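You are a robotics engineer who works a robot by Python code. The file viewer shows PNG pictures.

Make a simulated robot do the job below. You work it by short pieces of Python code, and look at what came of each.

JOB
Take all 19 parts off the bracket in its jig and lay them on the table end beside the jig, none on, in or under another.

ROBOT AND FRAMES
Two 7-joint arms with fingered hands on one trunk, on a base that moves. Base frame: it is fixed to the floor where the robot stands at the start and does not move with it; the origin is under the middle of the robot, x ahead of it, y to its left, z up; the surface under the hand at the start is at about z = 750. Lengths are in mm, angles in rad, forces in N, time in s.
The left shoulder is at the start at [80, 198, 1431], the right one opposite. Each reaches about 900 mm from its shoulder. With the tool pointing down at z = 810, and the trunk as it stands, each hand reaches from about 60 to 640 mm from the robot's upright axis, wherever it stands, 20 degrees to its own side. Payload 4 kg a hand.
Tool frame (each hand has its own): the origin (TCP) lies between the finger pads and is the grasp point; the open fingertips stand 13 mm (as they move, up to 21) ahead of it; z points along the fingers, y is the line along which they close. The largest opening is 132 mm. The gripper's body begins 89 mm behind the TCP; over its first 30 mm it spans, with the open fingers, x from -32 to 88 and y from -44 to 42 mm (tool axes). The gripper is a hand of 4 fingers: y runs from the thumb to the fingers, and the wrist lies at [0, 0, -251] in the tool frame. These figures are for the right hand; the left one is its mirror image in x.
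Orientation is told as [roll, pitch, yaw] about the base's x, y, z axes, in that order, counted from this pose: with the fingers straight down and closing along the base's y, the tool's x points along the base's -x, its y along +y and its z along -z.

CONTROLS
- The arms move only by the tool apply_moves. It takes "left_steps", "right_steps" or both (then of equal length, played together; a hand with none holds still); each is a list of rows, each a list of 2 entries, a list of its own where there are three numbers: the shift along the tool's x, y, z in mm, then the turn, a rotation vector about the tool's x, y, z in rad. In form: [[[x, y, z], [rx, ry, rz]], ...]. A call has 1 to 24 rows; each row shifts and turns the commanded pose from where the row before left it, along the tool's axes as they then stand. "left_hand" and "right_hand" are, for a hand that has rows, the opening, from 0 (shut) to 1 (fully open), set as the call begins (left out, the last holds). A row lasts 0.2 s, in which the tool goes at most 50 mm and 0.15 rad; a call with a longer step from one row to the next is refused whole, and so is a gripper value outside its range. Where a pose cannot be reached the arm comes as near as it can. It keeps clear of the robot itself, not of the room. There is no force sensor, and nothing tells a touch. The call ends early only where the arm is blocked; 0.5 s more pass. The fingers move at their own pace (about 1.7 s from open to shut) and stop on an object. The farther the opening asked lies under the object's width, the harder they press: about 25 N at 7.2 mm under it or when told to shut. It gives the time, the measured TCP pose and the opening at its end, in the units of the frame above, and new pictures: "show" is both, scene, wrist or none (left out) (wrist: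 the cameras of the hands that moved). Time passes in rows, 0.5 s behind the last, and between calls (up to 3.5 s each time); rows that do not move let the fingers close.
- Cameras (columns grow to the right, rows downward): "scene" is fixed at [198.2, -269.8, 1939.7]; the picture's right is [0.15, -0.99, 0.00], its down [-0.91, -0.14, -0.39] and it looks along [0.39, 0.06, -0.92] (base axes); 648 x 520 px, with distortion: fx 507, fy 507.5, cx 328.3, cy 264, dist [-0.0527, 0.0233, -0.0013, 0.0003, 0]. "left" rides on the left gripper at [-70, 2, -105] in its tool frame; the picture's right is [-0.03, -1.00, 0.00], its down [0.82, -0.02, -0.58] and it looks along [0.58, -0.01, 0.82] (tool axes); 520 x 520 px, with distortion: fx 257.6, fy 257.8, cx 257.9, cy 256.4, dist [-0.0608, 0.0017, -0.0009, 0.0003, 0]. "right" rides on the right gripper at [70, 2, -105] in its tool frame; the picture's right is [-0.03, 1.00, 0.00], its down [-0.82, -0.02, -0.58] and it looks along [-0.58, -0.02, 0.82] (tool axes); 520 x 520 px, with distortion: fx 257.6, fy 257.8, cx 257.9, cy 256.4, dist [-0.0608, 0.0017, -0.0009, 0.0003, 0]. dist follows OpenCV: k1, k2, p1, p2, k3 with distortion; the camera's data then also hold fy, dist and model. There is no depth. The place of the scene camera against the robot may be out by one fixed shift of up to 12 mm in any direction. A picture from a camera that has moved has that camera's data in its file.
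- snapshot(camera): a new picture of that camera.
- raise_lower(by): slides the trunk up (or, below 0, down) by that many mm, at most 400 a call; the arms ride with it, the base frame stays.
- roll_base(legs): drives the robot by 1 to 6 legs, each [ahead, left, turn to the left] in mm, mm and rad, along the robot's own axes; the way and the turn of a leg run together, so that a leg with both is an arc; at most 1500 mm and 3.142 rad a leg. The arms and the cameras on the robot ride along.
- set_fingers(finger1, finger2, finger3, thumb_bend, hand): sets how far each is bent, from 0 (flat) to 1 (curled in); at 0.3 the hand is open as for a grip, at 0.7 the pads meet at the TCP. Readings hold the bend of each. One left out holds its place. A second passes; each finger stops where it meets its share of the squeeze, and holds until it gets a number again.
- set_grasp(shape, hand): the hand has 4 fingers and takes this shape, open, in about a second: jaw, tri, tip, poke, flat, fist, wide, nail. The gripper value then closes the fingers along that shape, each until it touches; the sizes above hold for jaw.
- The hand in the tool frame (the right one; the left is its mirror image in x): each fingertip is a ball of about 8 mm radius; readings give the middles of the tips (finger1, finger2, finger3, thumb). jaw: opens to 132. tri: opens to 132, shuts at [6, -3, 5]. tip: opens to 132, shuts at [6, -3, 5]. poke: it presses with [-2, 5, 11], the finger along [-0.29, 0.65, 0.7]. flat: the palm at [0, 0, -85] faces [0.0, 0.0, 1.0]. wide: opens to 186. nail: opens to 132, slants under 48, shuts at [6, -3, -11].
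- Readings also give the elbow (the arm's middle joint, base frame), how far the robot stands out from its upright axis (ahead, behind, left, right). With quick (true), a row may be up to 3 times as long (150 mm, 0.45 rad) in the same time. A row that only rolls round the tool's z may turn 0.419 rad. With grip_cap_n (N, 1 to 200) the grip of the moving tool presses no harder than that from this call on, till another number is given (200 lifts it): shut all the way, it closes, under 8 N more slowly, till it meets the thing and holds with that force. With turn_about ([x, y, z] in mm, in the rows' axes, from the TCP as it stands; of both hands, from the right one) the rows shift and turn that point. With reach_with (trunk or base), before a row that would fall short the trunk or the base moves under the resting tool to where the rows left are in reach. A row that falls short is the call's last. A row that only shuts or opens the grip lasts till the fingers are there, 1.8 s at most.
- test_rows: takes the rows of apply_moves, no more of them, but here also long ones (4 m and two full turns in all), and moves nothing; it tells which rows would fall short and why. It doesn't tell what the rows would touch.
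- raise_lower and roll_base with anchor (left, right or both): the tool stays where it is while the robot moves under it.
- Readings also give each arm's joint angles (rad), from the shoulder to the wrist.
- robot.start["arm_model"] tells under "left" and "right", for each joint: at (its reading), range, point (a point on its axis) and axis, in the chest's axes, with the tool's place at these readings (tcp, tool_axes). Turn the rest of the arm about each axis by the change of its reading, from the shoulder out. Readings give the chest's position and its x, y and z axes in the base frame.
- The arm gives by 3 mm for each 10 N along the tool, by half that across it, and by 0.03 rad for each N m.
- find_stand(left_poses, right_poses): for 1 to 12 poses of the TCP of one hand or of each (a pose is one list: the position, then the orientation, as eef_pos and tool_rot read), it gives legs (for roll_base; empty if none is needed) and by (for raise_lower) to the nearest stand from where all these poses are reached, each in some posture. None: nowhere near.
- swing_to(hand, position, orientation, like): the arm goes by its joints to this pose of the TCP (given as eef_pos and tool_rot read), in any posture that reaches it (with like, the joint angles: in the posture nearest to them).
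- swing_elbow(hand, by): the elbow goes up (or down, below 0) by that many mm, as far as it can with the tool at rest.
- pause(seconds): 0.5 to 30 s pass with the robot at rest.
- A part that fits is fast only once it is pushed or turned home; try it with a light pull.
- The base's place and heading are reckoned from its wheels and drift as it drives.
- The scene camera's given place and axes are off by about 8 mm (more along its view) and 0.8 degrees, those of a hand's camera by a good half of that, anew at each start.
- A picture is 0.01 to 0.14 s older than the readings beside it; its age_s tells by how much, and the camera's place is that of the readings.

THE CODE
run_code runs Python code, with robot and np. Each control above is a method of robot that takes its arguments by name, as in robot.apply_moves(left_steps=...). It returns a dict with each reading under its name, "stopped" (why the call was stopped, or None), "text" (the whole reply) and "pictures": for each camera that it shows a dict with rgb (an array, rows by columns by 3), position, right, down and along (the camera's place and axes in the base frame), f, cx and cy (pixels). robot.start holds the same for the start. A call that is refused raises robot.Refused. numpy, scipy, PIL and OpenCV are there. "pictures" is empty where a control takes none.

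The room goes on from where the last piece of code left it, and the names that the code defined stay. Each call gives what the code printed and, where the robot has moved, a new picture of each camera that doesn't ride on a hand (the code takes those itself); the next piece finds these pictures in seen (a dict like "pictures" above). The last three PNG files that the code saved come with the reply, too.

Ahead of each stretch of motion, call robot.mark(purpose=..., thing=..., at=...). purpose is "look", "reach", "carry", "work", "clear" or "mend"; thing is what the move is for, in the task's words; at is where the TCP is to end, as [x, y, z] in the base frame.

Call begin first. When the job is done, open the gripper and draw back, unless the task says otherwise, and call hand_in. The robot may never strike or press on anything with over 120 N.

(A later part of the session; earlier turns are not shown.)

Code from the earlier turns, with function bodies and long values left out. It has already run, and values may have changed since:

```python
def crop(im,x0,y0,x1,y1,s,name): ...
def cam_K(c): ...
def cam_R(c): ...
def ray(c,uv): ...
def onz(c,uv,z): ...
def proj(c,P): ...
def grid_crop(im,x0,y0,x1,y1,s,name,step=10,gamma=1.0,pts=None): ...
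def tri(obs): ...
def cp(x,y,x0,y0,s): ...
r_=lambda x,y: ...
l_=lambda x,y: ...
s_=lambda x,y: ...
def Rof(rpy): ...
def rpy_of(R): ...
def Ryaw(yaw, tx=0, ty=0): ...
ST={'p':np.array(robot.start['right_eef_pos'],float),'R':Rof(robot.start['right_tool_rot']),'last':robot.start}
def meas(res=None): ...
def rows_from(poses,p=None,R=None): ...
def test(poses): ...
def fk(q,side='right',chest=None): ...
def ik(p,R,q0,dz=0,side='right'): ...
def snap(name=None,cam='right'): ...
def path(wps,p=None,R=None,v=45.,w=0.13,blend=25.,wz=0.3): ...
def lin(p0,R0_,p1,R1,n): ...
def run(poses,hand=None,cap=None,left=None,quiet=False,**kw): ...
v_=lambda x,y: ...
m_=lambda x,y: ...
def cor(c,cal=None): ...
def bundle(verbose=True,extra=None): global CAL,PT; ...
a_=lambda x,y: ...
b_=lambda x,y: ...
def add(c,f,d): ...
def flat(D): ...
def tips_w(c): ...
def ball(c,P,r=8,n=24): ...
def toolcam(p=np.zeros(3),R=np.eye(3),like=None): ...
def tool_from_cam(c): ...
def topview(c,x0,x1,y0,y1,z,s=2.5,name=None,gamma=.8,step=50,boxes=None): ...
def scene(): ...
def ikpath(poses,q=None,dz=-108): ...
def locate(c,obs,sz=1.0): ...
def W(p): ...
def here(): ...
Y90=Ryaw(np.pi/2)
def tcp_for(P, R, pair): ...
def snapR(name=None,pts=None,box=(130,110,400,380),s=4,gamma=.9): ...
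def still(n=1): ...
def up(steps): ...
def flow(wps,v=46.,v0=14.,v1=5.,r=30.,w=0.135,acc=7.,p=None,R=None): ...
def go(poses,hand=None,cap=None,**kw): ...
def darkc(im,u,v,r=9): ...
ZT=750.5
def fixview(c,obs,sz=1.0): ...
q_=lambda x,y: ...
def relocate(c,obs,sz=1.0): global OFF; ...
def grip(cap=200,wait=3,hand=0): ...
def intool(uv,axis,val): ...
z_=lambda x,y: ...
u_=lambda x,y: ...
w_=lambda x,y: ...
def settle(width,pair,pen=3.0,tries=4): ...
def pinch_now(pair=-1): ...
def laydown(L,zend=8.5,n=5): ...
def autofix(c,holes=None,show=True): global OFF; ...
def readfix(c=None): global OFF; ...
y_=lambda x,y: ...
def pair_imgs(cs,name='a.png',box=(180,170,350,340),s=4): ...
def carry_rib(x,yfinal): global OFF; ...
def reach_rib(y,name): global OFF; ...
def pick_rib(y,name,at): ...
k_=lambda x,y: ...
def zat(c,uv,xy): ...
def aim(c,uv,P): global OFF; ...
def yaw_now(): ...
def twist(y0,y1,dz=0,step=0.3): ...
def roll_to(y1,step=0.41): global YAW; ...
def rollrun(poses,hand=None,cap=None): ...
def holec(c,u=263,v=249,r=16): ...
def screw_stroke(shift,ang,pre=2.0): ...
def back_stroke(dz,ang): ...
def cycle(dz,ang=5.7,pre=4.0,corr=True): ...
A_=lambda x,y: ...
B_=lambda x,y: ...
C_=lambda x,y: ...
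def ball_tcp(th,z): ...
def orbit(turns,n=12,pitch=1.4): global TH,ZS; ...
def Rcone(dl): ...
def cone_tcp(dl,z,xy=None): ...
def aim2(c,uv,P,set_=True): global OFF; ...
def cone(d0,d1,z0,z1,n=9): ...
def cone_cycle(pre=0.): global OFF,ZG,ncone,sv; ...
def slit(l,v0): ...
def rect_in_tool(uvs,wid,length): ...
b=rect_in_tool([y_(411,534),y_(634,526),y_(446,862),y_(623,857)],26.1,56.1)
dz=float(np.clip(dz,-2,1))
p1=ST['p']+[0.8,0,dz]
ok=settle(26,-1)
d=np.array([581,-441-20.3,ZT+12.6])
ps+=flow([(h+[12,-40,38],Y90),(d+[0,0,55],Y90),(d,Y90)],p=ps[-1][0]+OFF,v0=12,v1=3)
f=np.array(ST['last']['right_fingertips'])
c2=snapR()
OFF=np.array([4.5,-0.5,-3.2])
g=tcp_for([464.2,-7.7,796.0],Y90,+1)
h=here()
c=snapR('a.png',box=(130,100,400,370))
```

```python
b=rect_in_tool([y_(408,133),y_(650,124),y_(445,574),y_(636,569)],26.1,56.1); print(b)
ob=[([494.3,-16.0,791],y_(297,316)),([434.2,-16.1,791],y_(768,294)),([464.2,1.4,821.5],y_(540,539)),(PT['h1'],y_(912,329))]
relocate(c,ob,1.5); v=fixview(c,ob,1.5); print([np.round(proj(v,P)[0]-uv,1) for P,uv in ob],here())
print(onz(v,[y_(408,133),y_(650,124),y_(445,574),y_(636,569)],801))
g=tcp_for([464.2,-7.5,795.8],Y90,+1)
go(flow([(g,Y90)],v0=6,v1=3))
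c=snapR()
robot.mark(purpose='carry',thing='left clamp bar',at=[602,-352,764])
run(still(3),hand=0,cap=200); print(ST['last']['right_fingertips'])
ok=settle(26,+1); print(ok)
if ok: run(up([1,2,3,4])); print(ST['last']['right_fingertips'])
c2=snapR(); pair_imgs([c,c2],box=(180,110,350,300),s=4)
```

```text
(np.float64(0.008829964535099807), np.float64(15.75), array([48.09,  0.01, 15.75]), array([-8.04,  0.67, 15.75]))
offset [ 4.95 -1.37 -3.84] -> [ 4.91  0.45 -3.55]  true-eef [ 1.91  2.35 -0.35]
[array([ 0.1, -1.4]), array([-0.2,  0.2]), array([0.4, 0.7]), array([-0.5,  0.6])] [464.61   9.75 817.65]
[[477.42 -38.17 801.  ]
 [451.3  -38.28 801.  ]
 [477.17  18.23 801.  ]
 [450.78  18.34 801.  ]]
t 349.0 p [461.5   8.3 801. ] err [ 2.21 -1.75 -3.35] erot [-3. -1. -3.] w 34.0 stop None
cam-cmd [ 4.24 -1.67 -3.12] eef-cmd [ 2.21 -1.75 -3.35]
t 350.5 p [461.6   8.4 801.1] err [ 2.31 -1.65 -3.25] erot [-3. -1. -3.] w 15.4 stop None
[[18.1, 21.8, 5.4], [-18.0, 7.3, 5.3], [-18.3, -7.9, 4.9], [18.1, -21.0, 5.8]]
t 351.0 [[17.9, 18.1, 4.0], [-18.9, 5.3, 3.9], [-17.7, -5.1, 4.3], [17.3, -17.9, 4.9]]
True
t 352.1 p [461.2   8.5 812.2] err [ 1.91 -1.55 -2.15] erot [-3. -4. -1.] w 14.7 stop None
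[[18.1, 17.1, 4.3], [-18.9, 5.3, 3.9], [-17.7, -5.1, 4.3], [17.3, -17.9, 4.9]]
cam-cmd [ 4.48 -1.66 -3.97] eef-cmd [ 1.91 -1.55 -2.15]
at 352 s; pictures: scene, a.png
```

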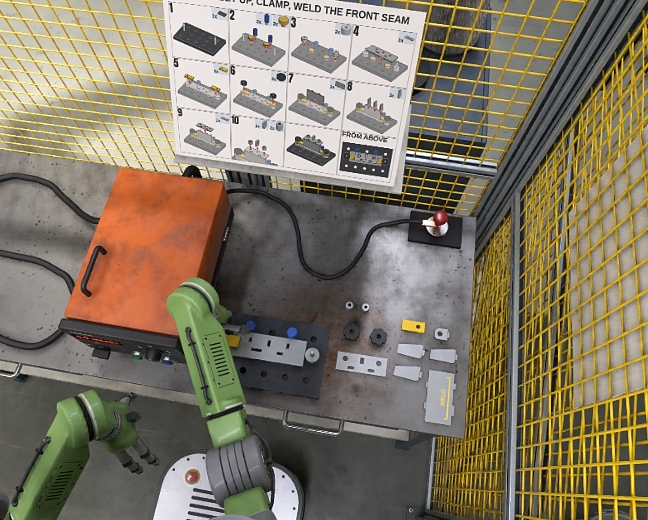

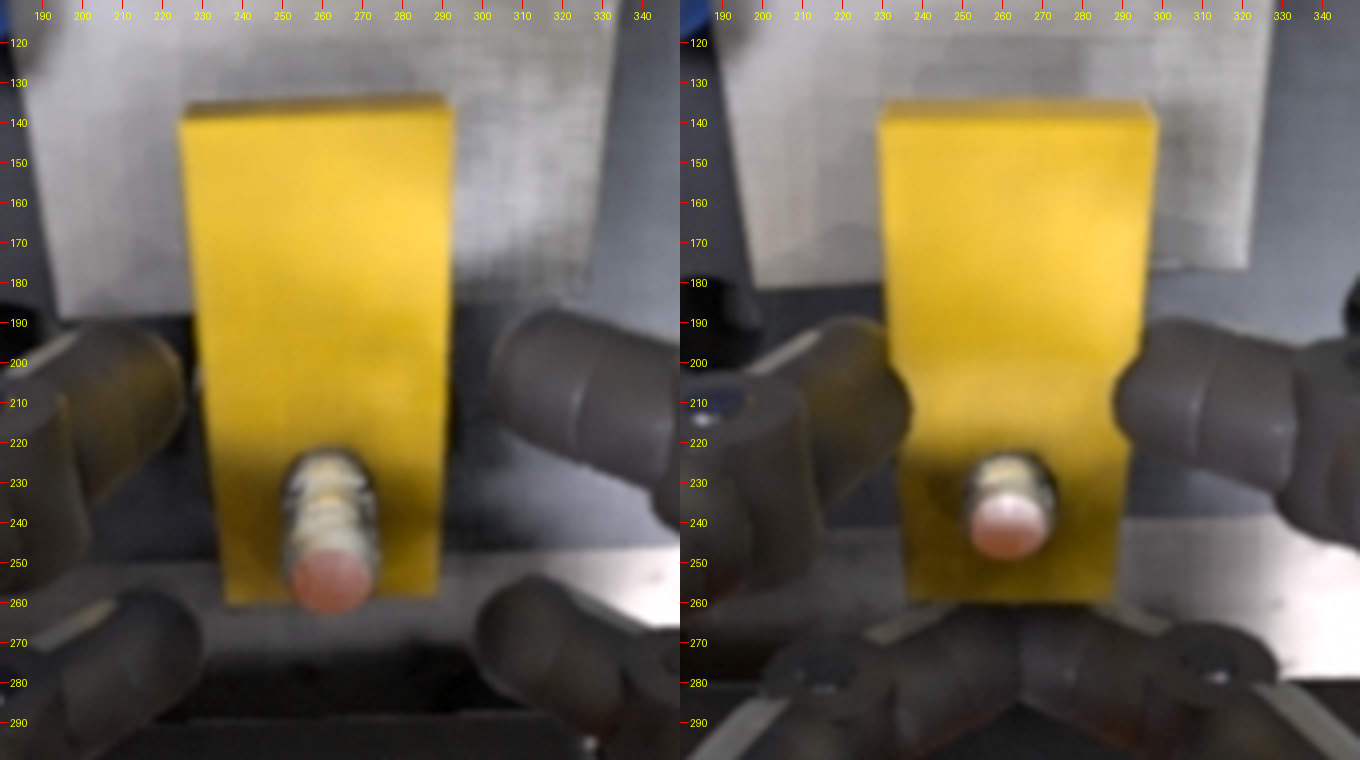

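```python
OFF=np.array([5.0,-2.0,-2.2])
d=np.array([607,-358,ZT+12.3]); h=here()
ps=up([5,8,10,10])
ps+=flow([(h+[5,-40,40],Y90),([550,-230,850],Y90),(d+[0,0,50],Y90),(d,Y90)],p=ps[-1][0]+OFF,v0=12,v1=3)
go(ps); c=snapR(); print(ST['last']['right_fingertips'])
f=np.array(ST['last']['right_fingertips']); assert f[0,1]-f[3,1]>30
robot.mark(purpose='clear',thing='left clamp bar',at=[float(v) for v in d])
run(still(),hand=0.26); c2=snapR(); pair_imgs([c,c2],box=(150,90,380,360),s=3)
Sc=scene(); topview(Sc,400,540,-250,50,791,4,'b.png')
```

```text
t 356.0 p [ 605.8 -358.1  763.3] err [ 3.8 -2.1 -1.7] erot [-2. -1. -4.] w 14.6 stop None
cam-cmd [ 6.1  -3.03 -2.45] eef-cmd [ 3.8 -2.1 -1.7]
[[18.2, 18.7, 4.3], [-18.9, 5.3, 3.9], [-17.7, -5.1, 4.3], [17.4, -17.1, 5.2]]
t 357.5 p [ 607.5 -357.3  764.3] err [ 5.5 -1.3 -0.7] erot [-2. -1. -4.] w 38.1 stop None
cam-cmd [ 7.05 -0.77 -0.53] eef-cmd [ 5.5 -1.3 -0.7]
at 358 s; pictures: scene, a.png, b.png
```

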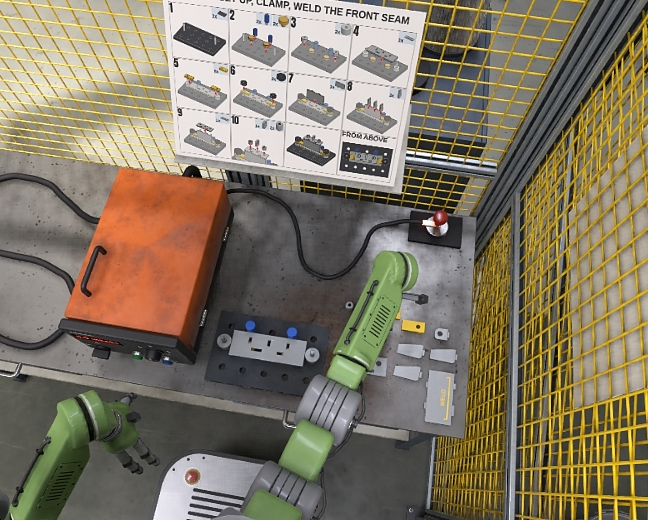

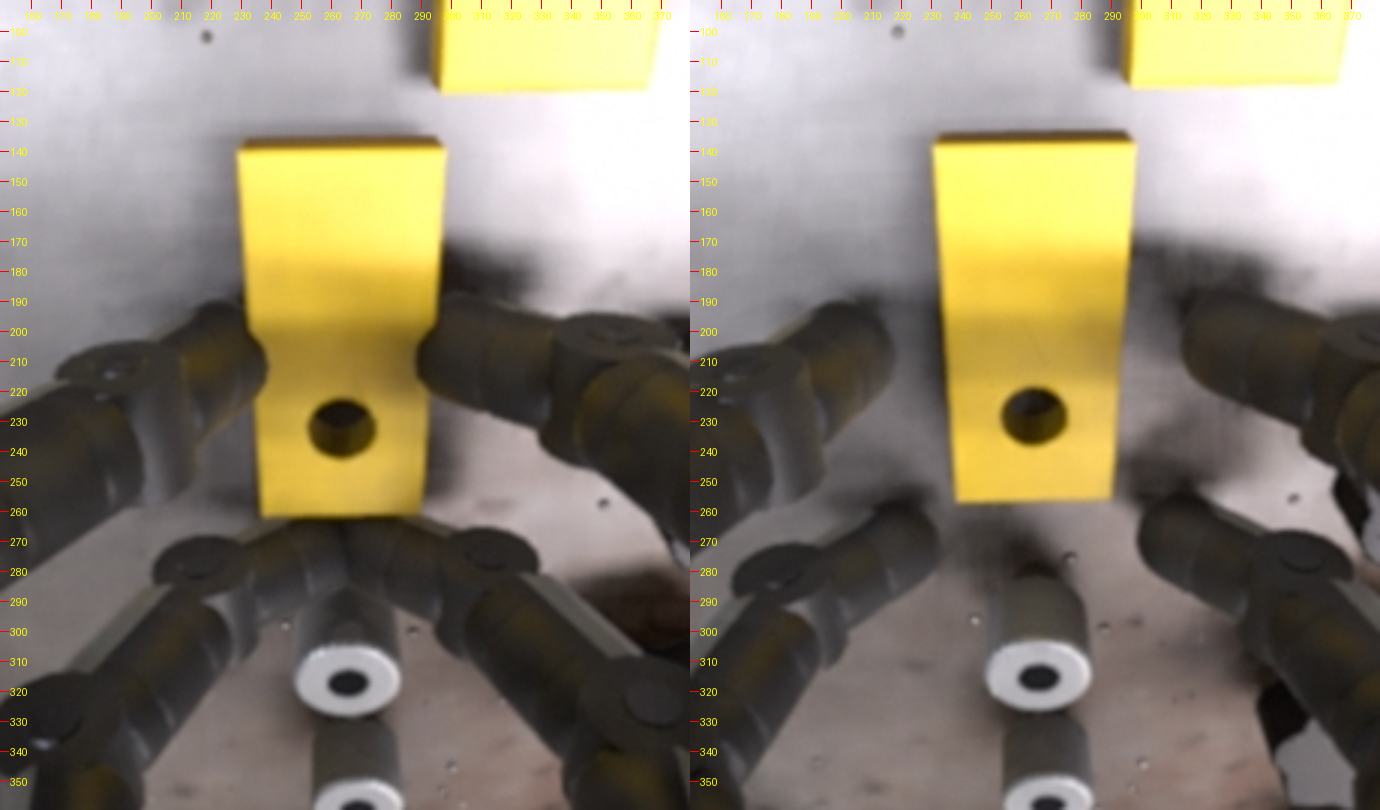

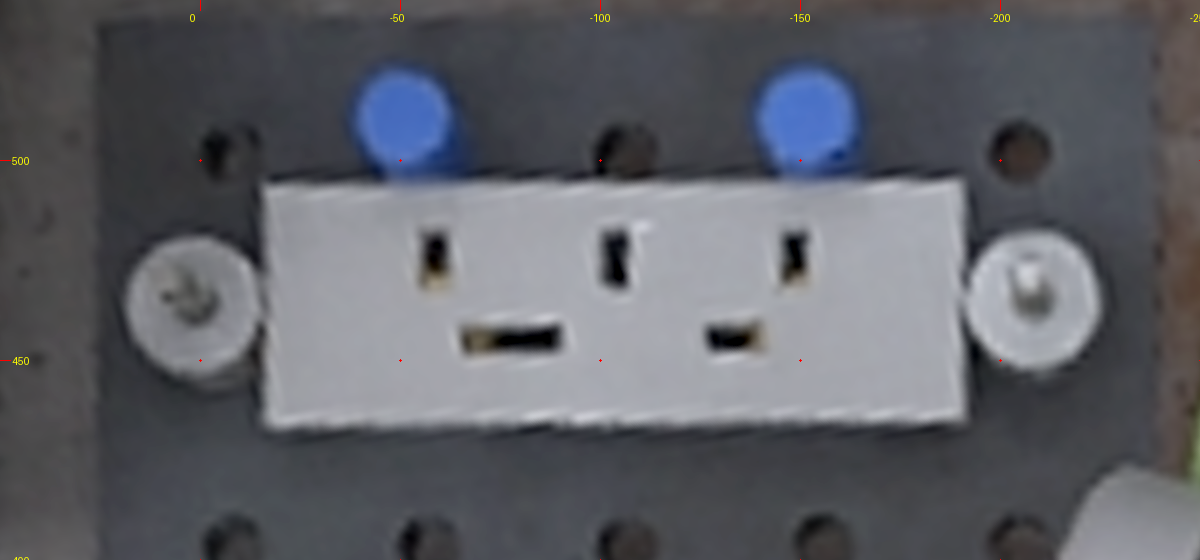

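```python
OFF=np.array([4.8,-0.5,-3.0])
g=np.array([464.6,-103.4,786.3+5])
robot.mark(purpose='reach',thing='base plate of the bracket',at=[float(v) for v in g])
h=here()
go(flow([(h+[0,0,65],Y90),([500,-200,850],Y90),(g+[0,0,55],Y90),(g+[0,0,26],Y90)],r=18,v0=12))
c=snapR('a.png',box=(130,60,400,330)); v=autofix(c); print(here())
```

```text
t 360.6 p [ 461.4 -105.1  817.6] err [ 1.6 -2.2 -2.7] erot [-4. -1. -4.] w 33.8 stop None
cam-cmd [ 3.15 -3.46 -4.69] eef-cmd [ 1.6 -2.2 -2.7]
holes 4 OFF [ 2.95 -1.42 -3.38] true-eef [ 1.35  0.78 -0.68] d [-0.2   2.04  1.32]
[ 462.75 -104.32  816.92]
at 361 s; pictures: scene, a.png
```

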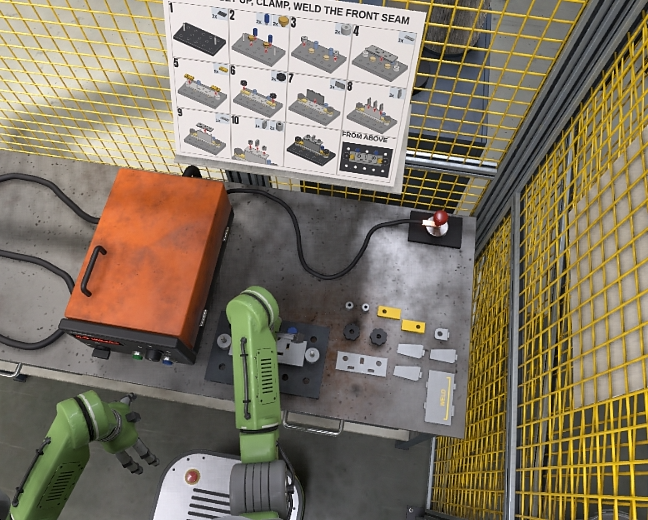

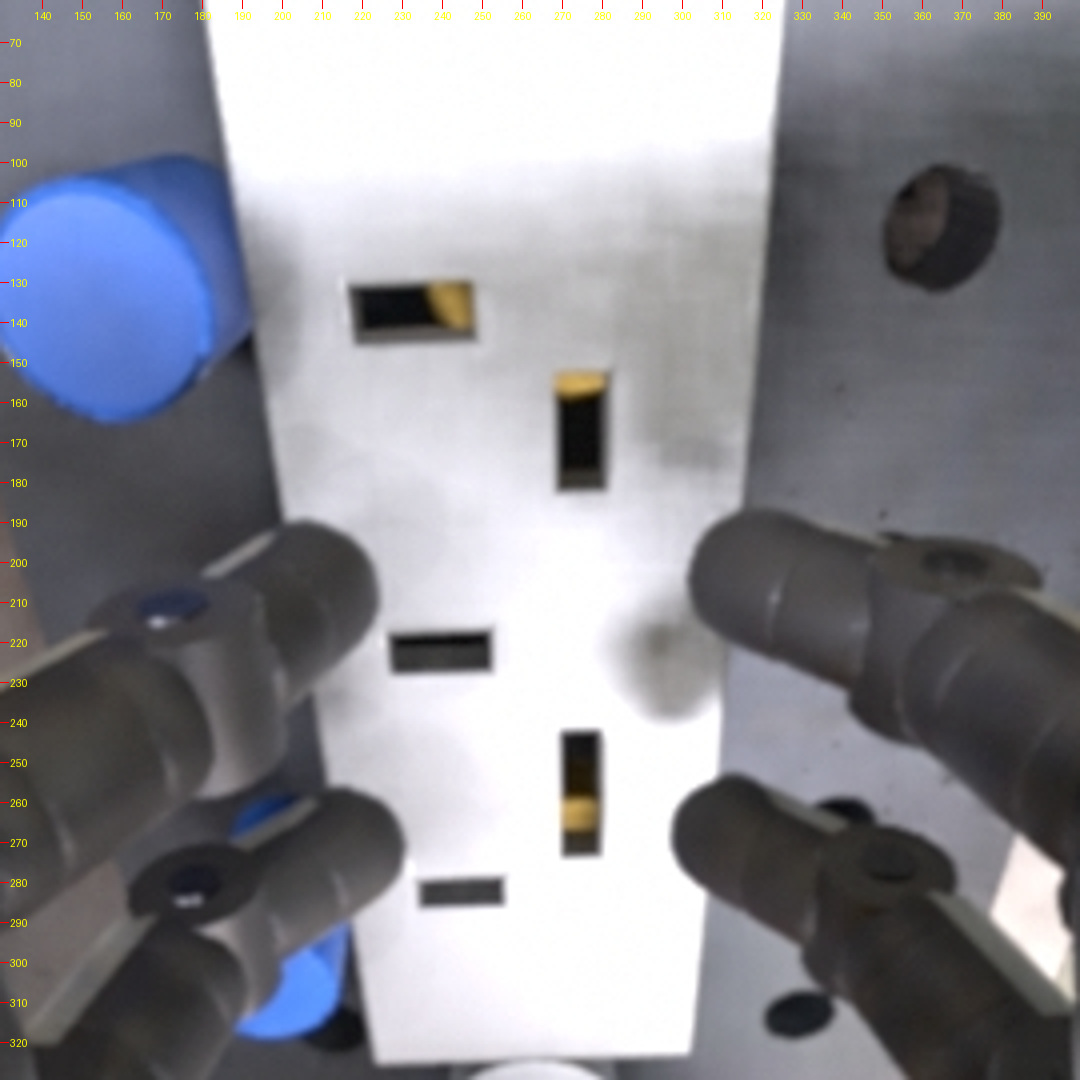

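```python
print(onz(v,[cp(376,1064,130,60,4),cp(692,1053,130,60,4),cp(212,30,130,60,4),cp(783,30,130,60,4)],791))
OFF=OFF+[1.0,0,0]
h=here(); ps=[(W(h+(g-h)*t),Y90) for t in (0.05,0.2,0.5,0.85,1.0)]
go(ps,hand=0.56)
c=snapR(); 
robot.mark(purpose='carry',thing='base plate',at=[392,-345,763])
run(still(3)+up([1,2,3,4]),hand=0,cap=200); print(ST['last']['right_fingertips'])
c2=snapR(); pair_imgs([c,c2],box=(130,60,400,380),s=2.6)
cl=snap(None,'left'); grid_crop(cl['rgb'],210,370,380,480,7,'b.png',gamma=.7)
```

```text
[[ 494.52  -15.77  791.  ]
 [ 434.05  -16.69  791.  ]
 [ 494.82 -177.35  791.  ]
 [ 435.4  -175.54  791.  ]]
t 361.9 p [ 462.7 -102.9  791.9] err [ 2.05 -0.92 -2.78] erot [-4. -1. -4.] w 74.2 stop None
cam-cmd [ 4.09 -1.46 -3.47] eef-cmd [ 2.05 -0.92 -2.78]
t 364.4 p [ 464.5 -104.   801.9] err [ 3.85 -2.02 -2.78] erot [-4. -1. -4.] w 53.4 stop None
[[18.0, 34.8, 6.2], [-18.8, 34.4, 4.5], [-17.8, -34.2, 5.4], [18.2, -33.4, 5.2]]
cam-cmd [ 5.23 -2.43 -3.14] eef-cmd [ 3.85 -2.02 -2.78]
at 364 s; pictures: scene, a.png, b.png
```

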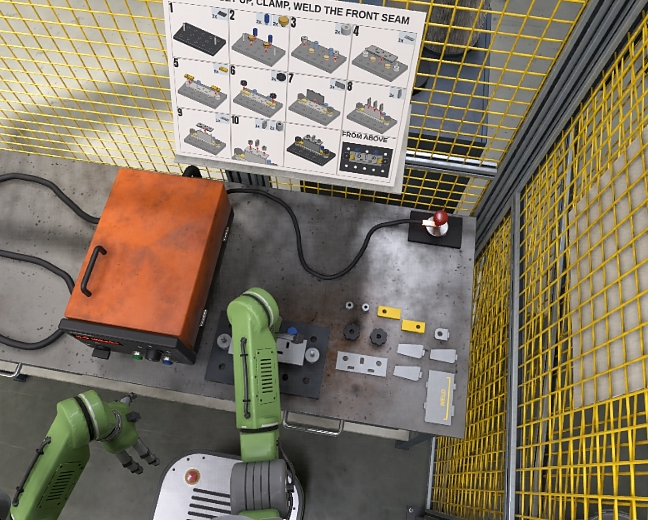

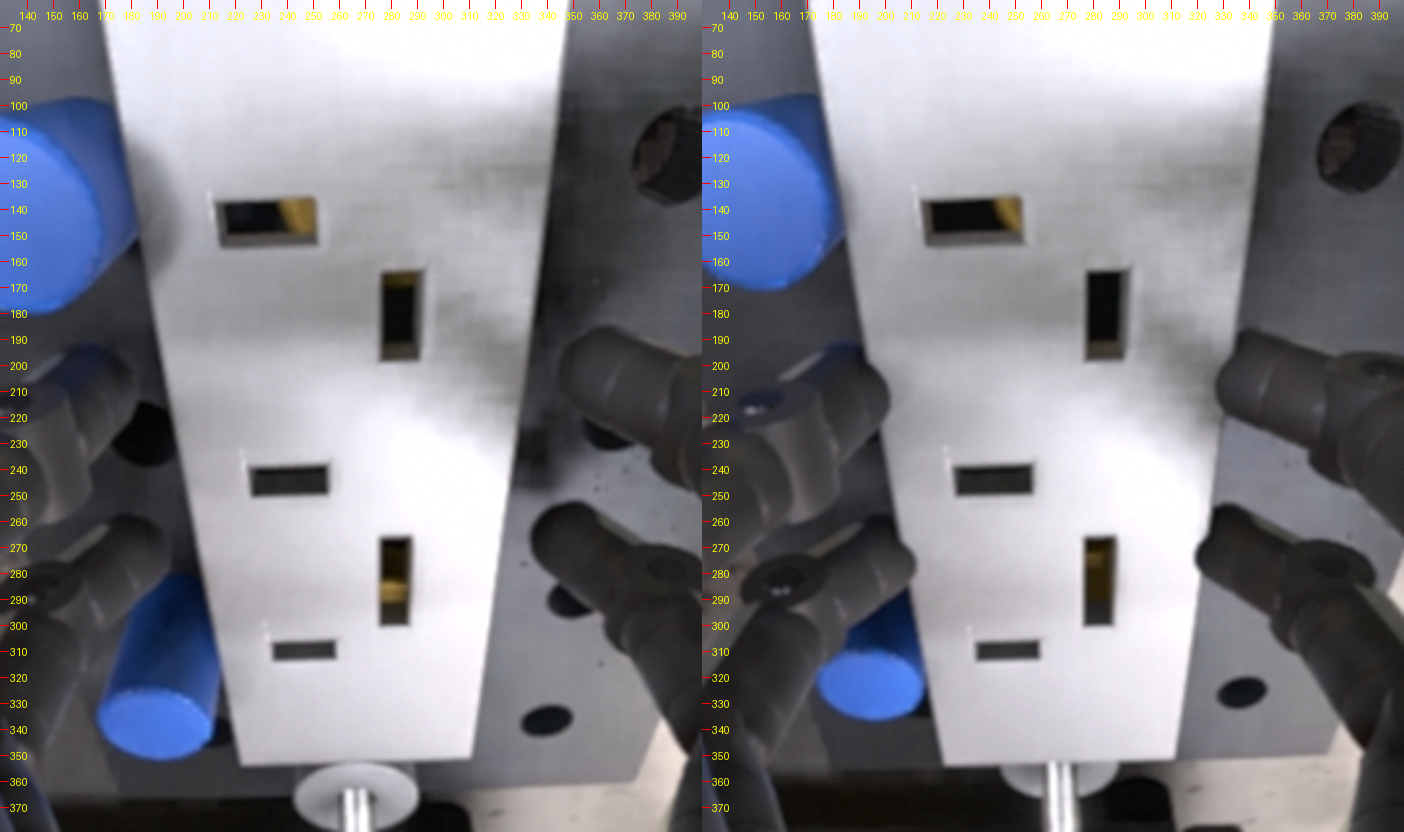

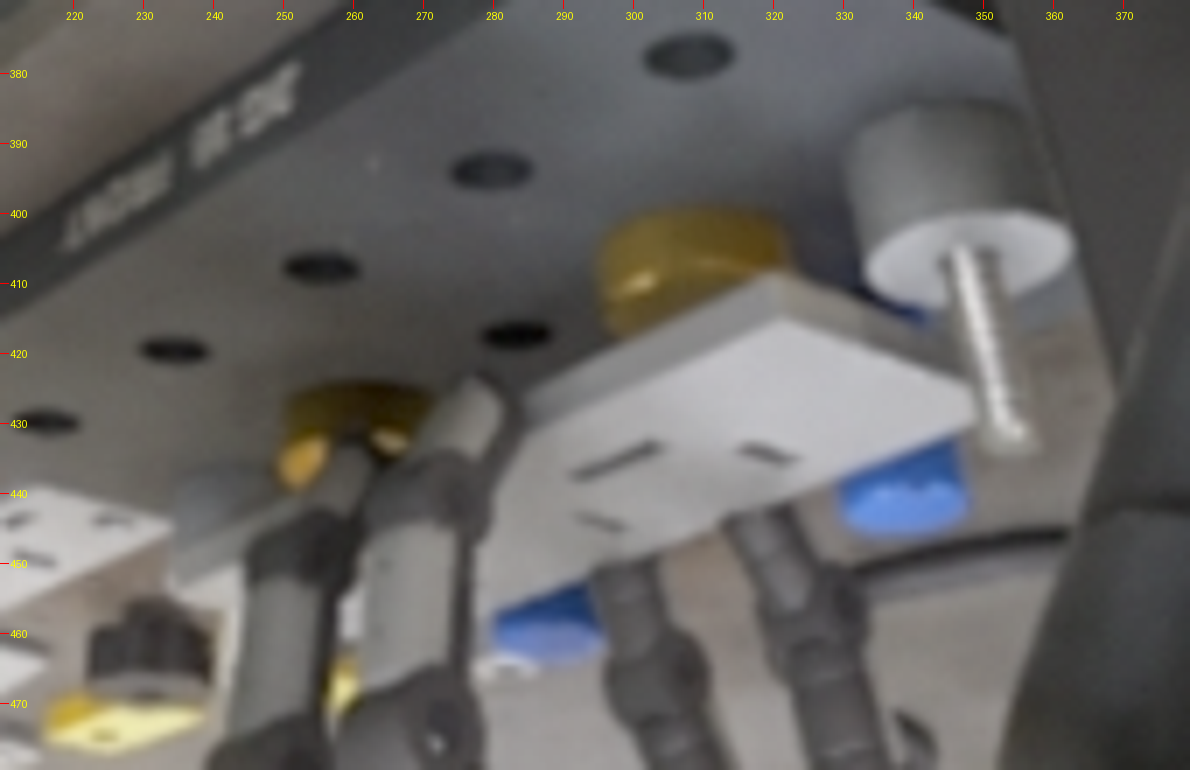

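```python
OFF=np.array([5.2,-2.2,-2.6])
d=np.array([391,-345,ZT+12.5]); h=here()
go(flow([(h+[-12,0,42],Y90),([400,-250,842],Y90),(d+[0,0,55],Y90),(d,Y90)],v=34,v0=8,v1=3,acc=5,r=22)); c=snapR(); print(ST['last']['right_fingertips'])
robot.mark(purpose='clear',thing='base plate',at=[float(v) for v in d])
run(still(),hand=0.52); c2=snapR(); pair_imgs([c,c2],box=(130,30,400,380),s=2.4)
Sc=scene(); topview(Sc,400,540,-250,50,783,4,'b.png')
cl=snap(None,'left'); grid_crop(cl['rgb'],210,370,380,480,7,'c.png',gamma=.7)
```

```text
t 366.8 p [ 410.3 -218.7  844.7] err [ 24.5 124.1  79.1] erot [ 5. -4. -3.] w 53.5 stop stopped in row 8 (right hand): the arm was blocked (arm near the robot's body); the commanded pose is now the measured one
time_s: 366.8
left_eef_pos: [227.3, 132.3, 829.7]
left_tool_rot: [0.002, 0.004, 2.197]
left_grip_width: 131.7
left_shape: jaw
left_bend: [0.3, 0.3, 0.3, 0.3]
left_fingertips: [[-17.6, 74.0, 4.6], [18.4, 74.2, 5.1], [18.2, -74.1, 4.8], [-18.8, -73.5, 4.9]]
left_joint angles: [-0.421, -1.021, 0.883, 2.161, 1.976, 2.723, -0.12]
left_elbow: [-40.1, 250.0, 980.1]
right_eef_pos: [410.3, -218.7, 844.7]
right_tool_rot: [-0.004, -0.005, 1.568]
right_grip_width: 53.5
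right_shape: tip
right_bend: [0.54, 0.54, 0.54, 0.53]
right_fingertips: [[18.0, 34.8, 6.2], [-18.8, 34.4, 4.5], [-17.8, -34.2, 5.4], [18.2, -33.4, 5.2]]
right_joint angles: [0.066, -0.775, 1.587, 1.093, 0.946, -2.445, -2.26]
right_elbow: [108.6, -202.0, 1030.1]
right joints allow a turn about the tool's z of: [5.236, -1.047]
trunk travel left (down, up): [-649.0, 191.0]
robot x, y, heading: [2.9, 1.8, 0.002]
stands out: [480.0, 275.0, 330.0, 314.0]
chest position: [1.6, 0.3, 1240.8]
chest axes: [[1.0, 0.0, -0.0015], [0.0, 1.0, -0.0003], [0.0015, 0.0003, 1.0]]
stopped in row 8 (right hand): the arm was blocked (arm near the robot's body); the commanded pose is now the measured one
Traceback (most recent call last):
  File "code95", line 4, in <module>
    go(flow([(h+[-12,0,42],Y90),([400,-250,842],Y90),(d+[0,0,55],Y90),(d,Y90)],v=34,v0=8,v1=3,acc=5,r=22)); c=snapR(); print(ST['last']['right_fingertips'])
    ~~^^^^^^^^^^^^^^^^^^^^^^^^^^^^^^^^^^^^^^^^^^^^^^^^^^^^^^^^^^^^^^^^^^^^^^^^^^^^^^^^^^^^^^^^^^^^^^^^^^^^
  File "code21", line 25, in go
    if res['stopped']: raise RuntimeError('stopped')
                       ^^^^^^^^^^^^^^^^^^^^^^^^^^^^^
RuntimeError: stopped
at 367 s; pictures: scene
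```

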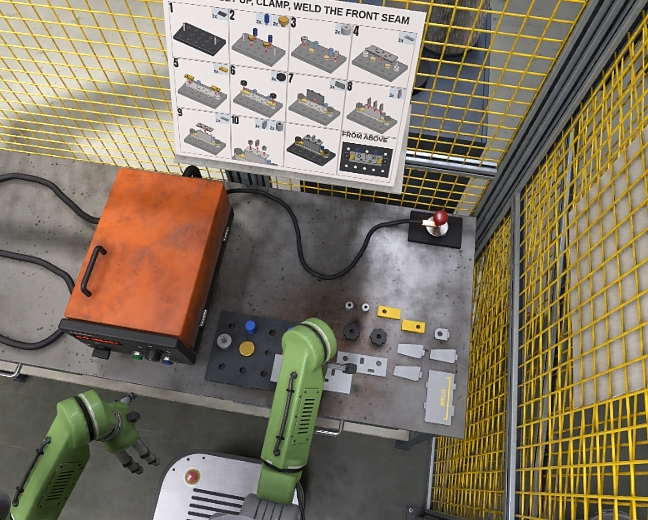

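```python
ST['p']=meas()[0].copy(); ST['R']=meas()[1]; OFF=np.array([2.0,0.5,-0.4])
ps=flow([([425,-280,835],Y90),(d+[6,0,42],Y90),(d+[0,0,20],Y90),(d,Y90)],v=30,v0=10,v1=3,acc=5,r=22)
q=np.array(ST['last']['right_joint angles'])
for p_,R_ in ps: q,e=ik(p_,R_,q,-190); print(p_,q[1:4],q[5],round(e,1))
go(ps); c=snapR(); print(ST['last']['right_fingertips'],ST['last']['right_joint angles'],ST['last']['chest position'])
pair_imgs([c],box=(130,30,400,380),s=2.4)
```

```text
[ 412.82 -230.95  842.86] [-0.74  1.56  1.08] -2.4395538283744727 0.0
[ 416.63 -249.51  840.06] [-0.7   1.54  1.07] -2.4394041036394993 0.0
[ 420.17 -274.37  835.55] [-0.65  1.5   1.05] -2.435279183892089 0.0
[ 414.62 -299.96  826.42] [-0.63  1.45  1.07] -2.4162436677672416 0.0
[ 405.   -322.29  816.11] [-0.62  1.4   1.09] -2.3919889047026244 0.0
[ 396.8  -339.91  805.73] [-0.61  1.36  1.11] -2.3644250976913352 0.0
[ 391.05 -345.5   790.6 ] [-0.61  1.31  1.13] -2.3162475698925005 0.0
[ 389.11 -345.5   777.3 ] [-0.6   1.27  1.14] -2.271457277337361 0.0
[ 389.   -345.5   768.18] [-0.59  1.24  1.14] -2.240325131566831 0.0
[ 389.  -345.5  763.4] [-0.58  1.22  1.14] -2.223978658584793 0.0
t 367.7 p [ 412.6 -228.3  843.3] err [ 23.6 117.2  79.9] erot [ 5. -4. -3.] w 53.5 stop stopped in row 3 (right hand): the arm was blocked (arm near the robot's body); the commanded pose is now the measured one
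time_s: 367.7
left_eef_pos: [226.8, 132.1, 829.8]
left_tool_rot: [0.002, 0.004, 2.197]
left_grip_width: 131.7
left_shape: jaw
left_bend: [0.3, 0.3, 0.3, 0.3]
left_fingertips: [[-17.6, 74.0, 4.6], [18.4, 74.2, 5.1], [18.2, -74.1, 4.8], [-18.8, -73.5, 4.9]]
left_joint angles: [-0.421, -1.021, 0.883, 2.161, 1.976, 2.723, -0.12]
left_elbow: [-40.1, 250.0, 980.1]
right_eef_pos: [412.6, -228.3, 843.3]
right_tool_rot: [-0.004, -0.005, 1.568]
right_grip_width: 53.5
right_shape: tip
right_bend: [0.54, 0.54, 0.54, 0.53]
right_fingertips: [[18.0, 34.8, 6.2], [-18.8, 34.4, 4.5], [-17.8, -34.2, 5.4], [18.2, -33.4, 5.2]]
right_joint angles: [0.096, -0.754, 1.573, 1.086, 0.944, -2.442, -2.292]
right_elbow: [115.0, -201.1, 1030.7]
right joints allow a turn about the tool's z of: [5.236, -1.047]
trunk travel left (down, up): [-649.0, 191.0]
robot x, y, heading: [2.9, 1.8, 0.002]
stands out: [482.0, 275.0, 330.0, 324.0]
chest position: [1.2, 0.1, 1239.6]
chest axes: [[1.0, 0.0, -0.0008], [0.0, 1.0, 0.0], [0.0008, 0.0, 1.0]]
stopped in row 3 (right hand): the arm was blocked (arm near the robot's body); the commanded pose is now the measured one
Traceback (most recent call last):
  File "code96", line 6, in <module>
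    go(ps); c=snapR(); print(ST['last']['right_fingertips'],ST['last']['right_joint angles'],ST['last']['chest position'])
    ~~^^^^
  File "code21", line 25, in go
    if res['stopped']: raise RuntimeError('stopped')
                       ^^^^^^^^^^^^^^^^^^^^^^^^^^^^^
RuntimeError: stopped
at 368 s; pictures: scene
```

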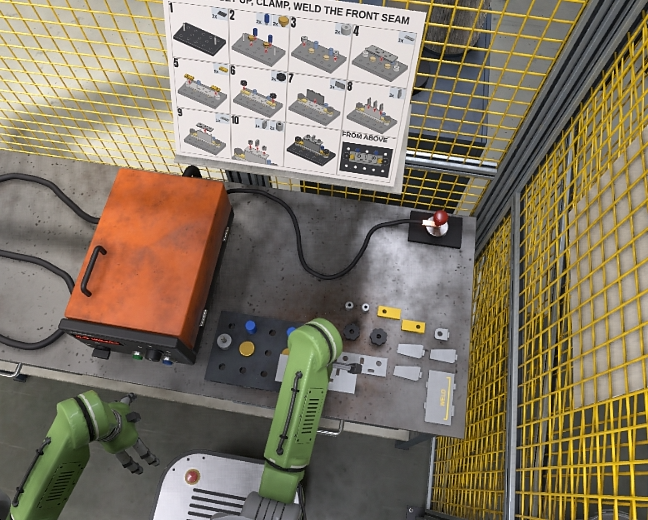

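```python
res=robot.swing_elbow(hand='right',by=-45); ST['last']=res
print(res['stopped'],res['right_eef_pos'],res['right_joint angles'],res['right_elbow'],res['chest position'],res['right_fingertips'])
```

```text
None [412.7, -228.3, 843.0] [0.096, -0.754, 1.574, 1.086, 0.944, -2.442, -2.292] [115.0, -201.1, 1030.7] [1.6, -0.3, 1239.6] [[18.0, 34.8, 6.2], [-18.8, 34.4, 4.5], [-17.8, -34.2, 5.4], [18.2, -33.4, 5.2]]
at 369 s; pictures: scene
```

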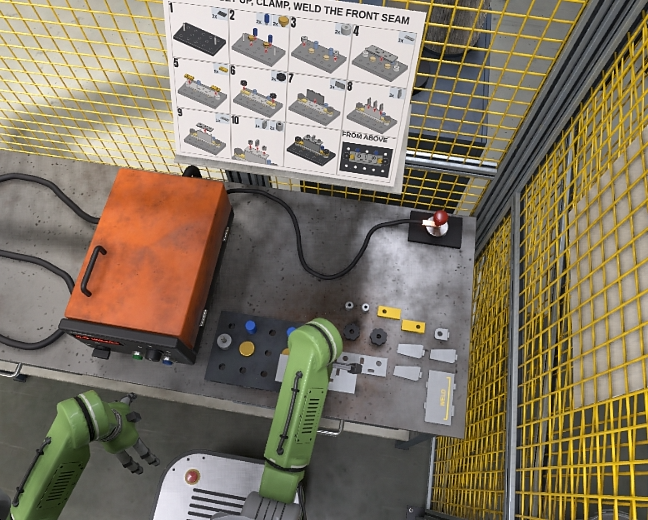

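```python
print(ST.keys())
print(ST['p'], ST['R'])
r=ST['last']
for k,v in r.items():
    if k not in ('pictures','text'): print(k, v)
Sc=scene()
from PIL import Image
Image.fromarray(Sc['rgb']).resize((1296,1040)).save('sc.png')
```

```text
dict_keys(['p', 'R', 'last'])
[ 389.  -345.5  763.4] [[-0. -1.  0.]
 [-1.  0.  0.]
 [-0.  0. -1.]]
stopped None
time_s 368.5
left_eef_pos [227.0, 131.8, 829.8]
left_tool_rot [0.002, 0.004, 2.197]
left_grip_width 131.7
left_shape jaw
left_bend [0.3, 0.3, 0.3, 0.3]
left_fingertips [[-17.6, 74.0, 4.6], [18.4, 74.2, 5.1], [18.2, -74.1, 4.8], [-18.8, -73.5, 4.9]]
left_joint angles [-0.419, -1.021, 0.883, 2.161, 1.976, 2.723, -0.12]
left_elbow [-40.1, 250.0, 980.1]
right_eef_pos [412.7, -228.3, 843.0]
right_tool_rot [-0.004, -0.005, 1.568]
right_grip_width 53.5
right_shape tip
right_bend [0.54, 0.54, 0.54, 0.53]
right_fingertips [[18.0, 34.8, 6.2], [-18.8, 34.4, 4.5], [-17.8, -34.2, 5.4], [18.2, -33.4, 5.2]]
right_joint angles [0.096, -0.754, 1.574, 1.086, 0.944, -2.442, -2.292]
right_elbow [115.0, -201.1, 1030.7]
trunk travel left (down, up) [-649.0, 191.0]
robot x, y, heading [2.9, 1.8, 0.002]
stands out [482.0, 275.0, 329.0, 324.0]
chest position [1.6, -0.3, 1239.6]
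chest axes [[1.0, 0.0, -0.0011], [0.0, 1.0, 0.0003], [0.0011, -0.0003, 1.0]]
at 369 s; pictures: sc.png
```

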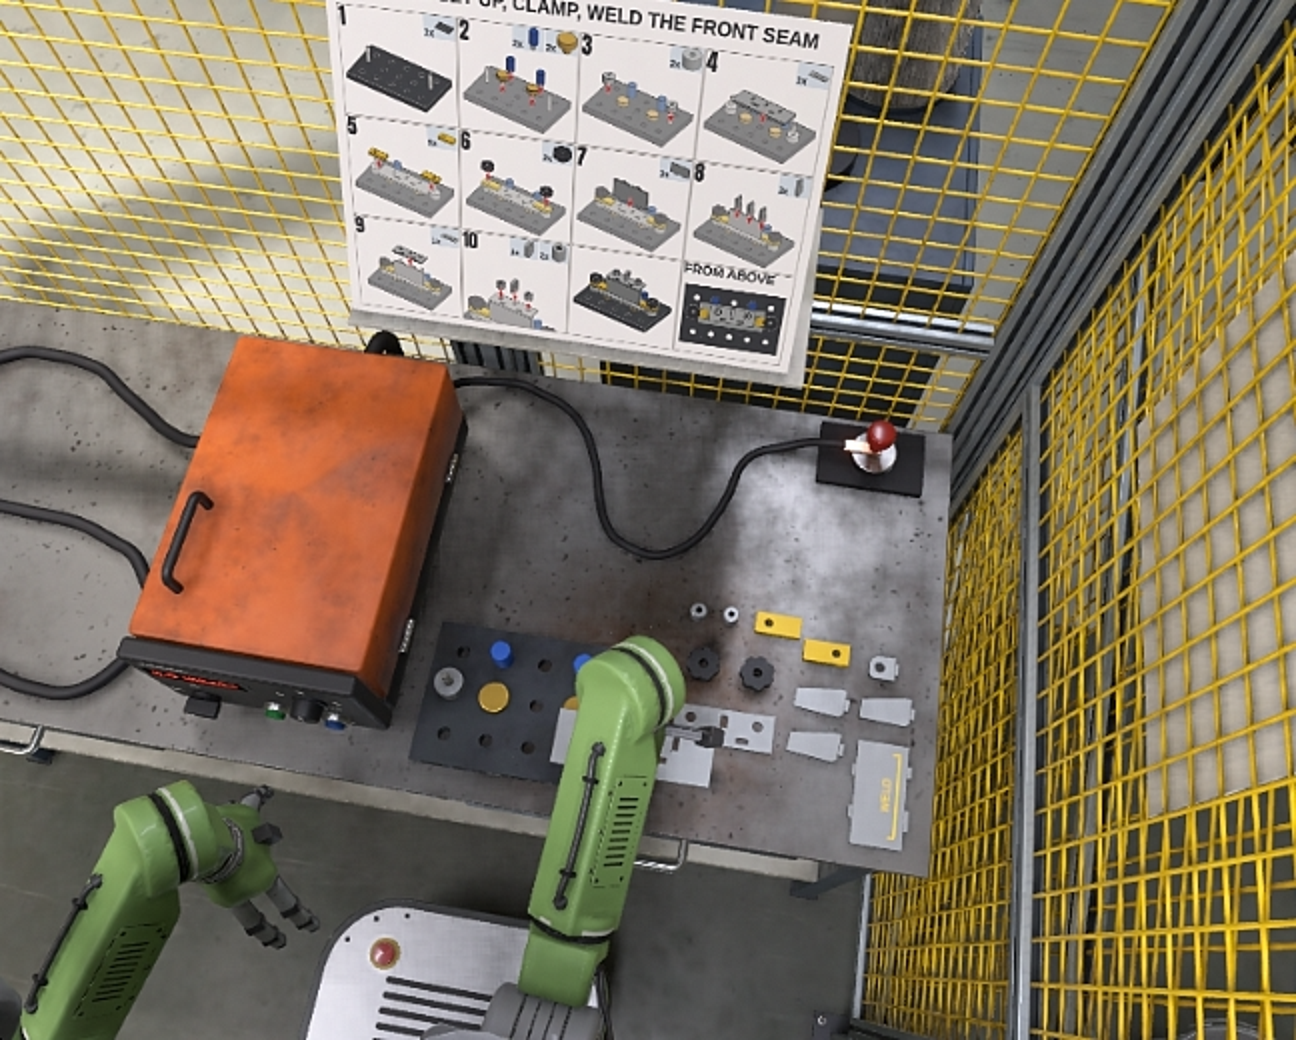

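```python
ST['p']=meas()[0].copy(); ST['R']=meas()[1]; OFF=np.array([2.0,0.5,-0.4])
robot.mark(purpose='mend',thing='base plate (make room for the arm by raising the trunk)',at=[413,-228,843])
res=robot.raise_lower(by=80,anchor='right'); ST['last']=res
for k in ['stopped','time_s','right_eef_pos','right_tool_rot','right_grip_width','right_joint angles','right_elbow','chest position','left_eef_pos']: print(k,res[k])
```

```text
stopped None
time_s 371.5
right_eef_pos [413.3, -228.7, 842.2]
right_tool_rot [-0.004, -0.005, 1.568]
right_grip_width 53.5
right_joint angles [0.096, -0.702, 1.393, 1.075, 0.78, -2.197, -2.457]
right_elbow [103.9, -200.0, 1070.6]
chest position [1.9, 1.0, 1304.9]
left_eef_pos [226.2, 130.9, 910.4]
at 372 s; pictures: scene
```

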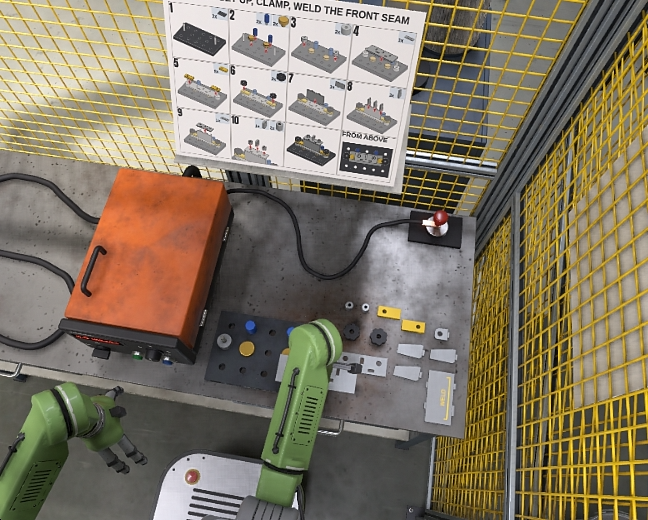

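```python
ST['p']=meas()[0].copy(); ST['R']=meas()[1]
d=np.array([391,-345,ZT+12.5])
P=flow([(np.array([398,-335,800.]),Y90),(d+[0,0,14],Y90)],v=36,v0=10,v1=8,r=35)
print(len(P)); print(test(P))
q=np.array(ST['last']['right_joint angles'])
for p_,R_ in P:
    q,e=ik(p_,R_,q,dz=1304.9-1430.7); print(np.round(p_),np.round(q,2),round(e,1))
```

```text
7
every row is in reach
right fingertips at the last pose, as now bent (base frame): [[354.0, -363.0, 773.0], [354.0, -327.0, 773.0], [423.0, -327.0, 773.0], [423.0, -363.0, 773.0]]
[ 411. -241.  837.] [ 0.13 -0.69  1.37  1.08  0.77 -2.18 -2.5 ] 0.0
[ 408. -261.  829.] [ 0.19 -0.68  1.34  1.08  0.76 -2.16 -2.58] 0.0
[ 404. -289.  819.] [ 0.28 -0.65  1.29  1.08  0.74 -2.14 -2.68] 0.0
[ 399. -314.  809.] [ 0.35 -0.61  1.25  1.07  0.72 -2.11 -2.77] 0.0
[ 396. -332.  798.] [ 0.4  -0.58  1.21  1.06  0.71 -2.08 -2.84] 0.0
[ 392. -342.  786.] [ 0.43 -0.56  1.17  1.05  0.68 -2.04 -2.89] 0.0
[ 389. -346.  777.] [ 0.44 -0.55  1.14  1.05  0.67 -2.01 -2.92] 0.0
at 372 s; pictures: scene
```

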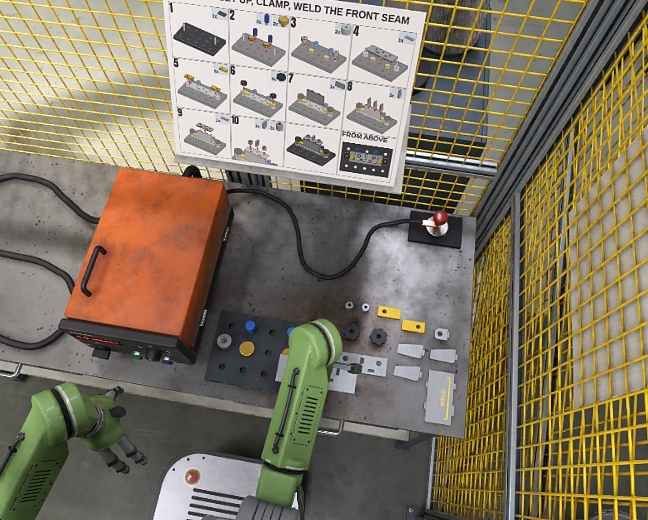

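```python
robot.mark(purpose='carry',thing='base plate',at=[391,-345,763])
res=go(P)
for k in ['right_joint angles','right_elbow','chest position','right_fingertips']: print(k,res[k])
c=robot.snapshot(camera='right')['pictures']['right']
Image.fromarray(c['rgb']).resize((1040,1040),Image.LANCZOS).save('r.png')
Sc=scene()
topview(Sc,320,720,-600,-200,ZT+20,s=2.5,name='top.png')
```

```text
t 374.1 p [ 390.4 -345.2  779.8] err [1.4 0.3 2.4] erot [ 3. -4. -3.] w 53.3 stop None
right_joint angles [0.445, -0.555, 1.148, 1.061, 0.679, -2.028, -2.906]
right_elbow [113.2, -214.9, 1042.1]
chest position [0.7, -1.0, 1302.9]
right_fingertips [[18.0, 34.8, 6.2], [-18.8, 34.4, 4.5], [-17.8, -34.2, 5.4], [18.2, -33.4, 5.2]]
at 374 s; pictures: scene, r.png, top.png
```

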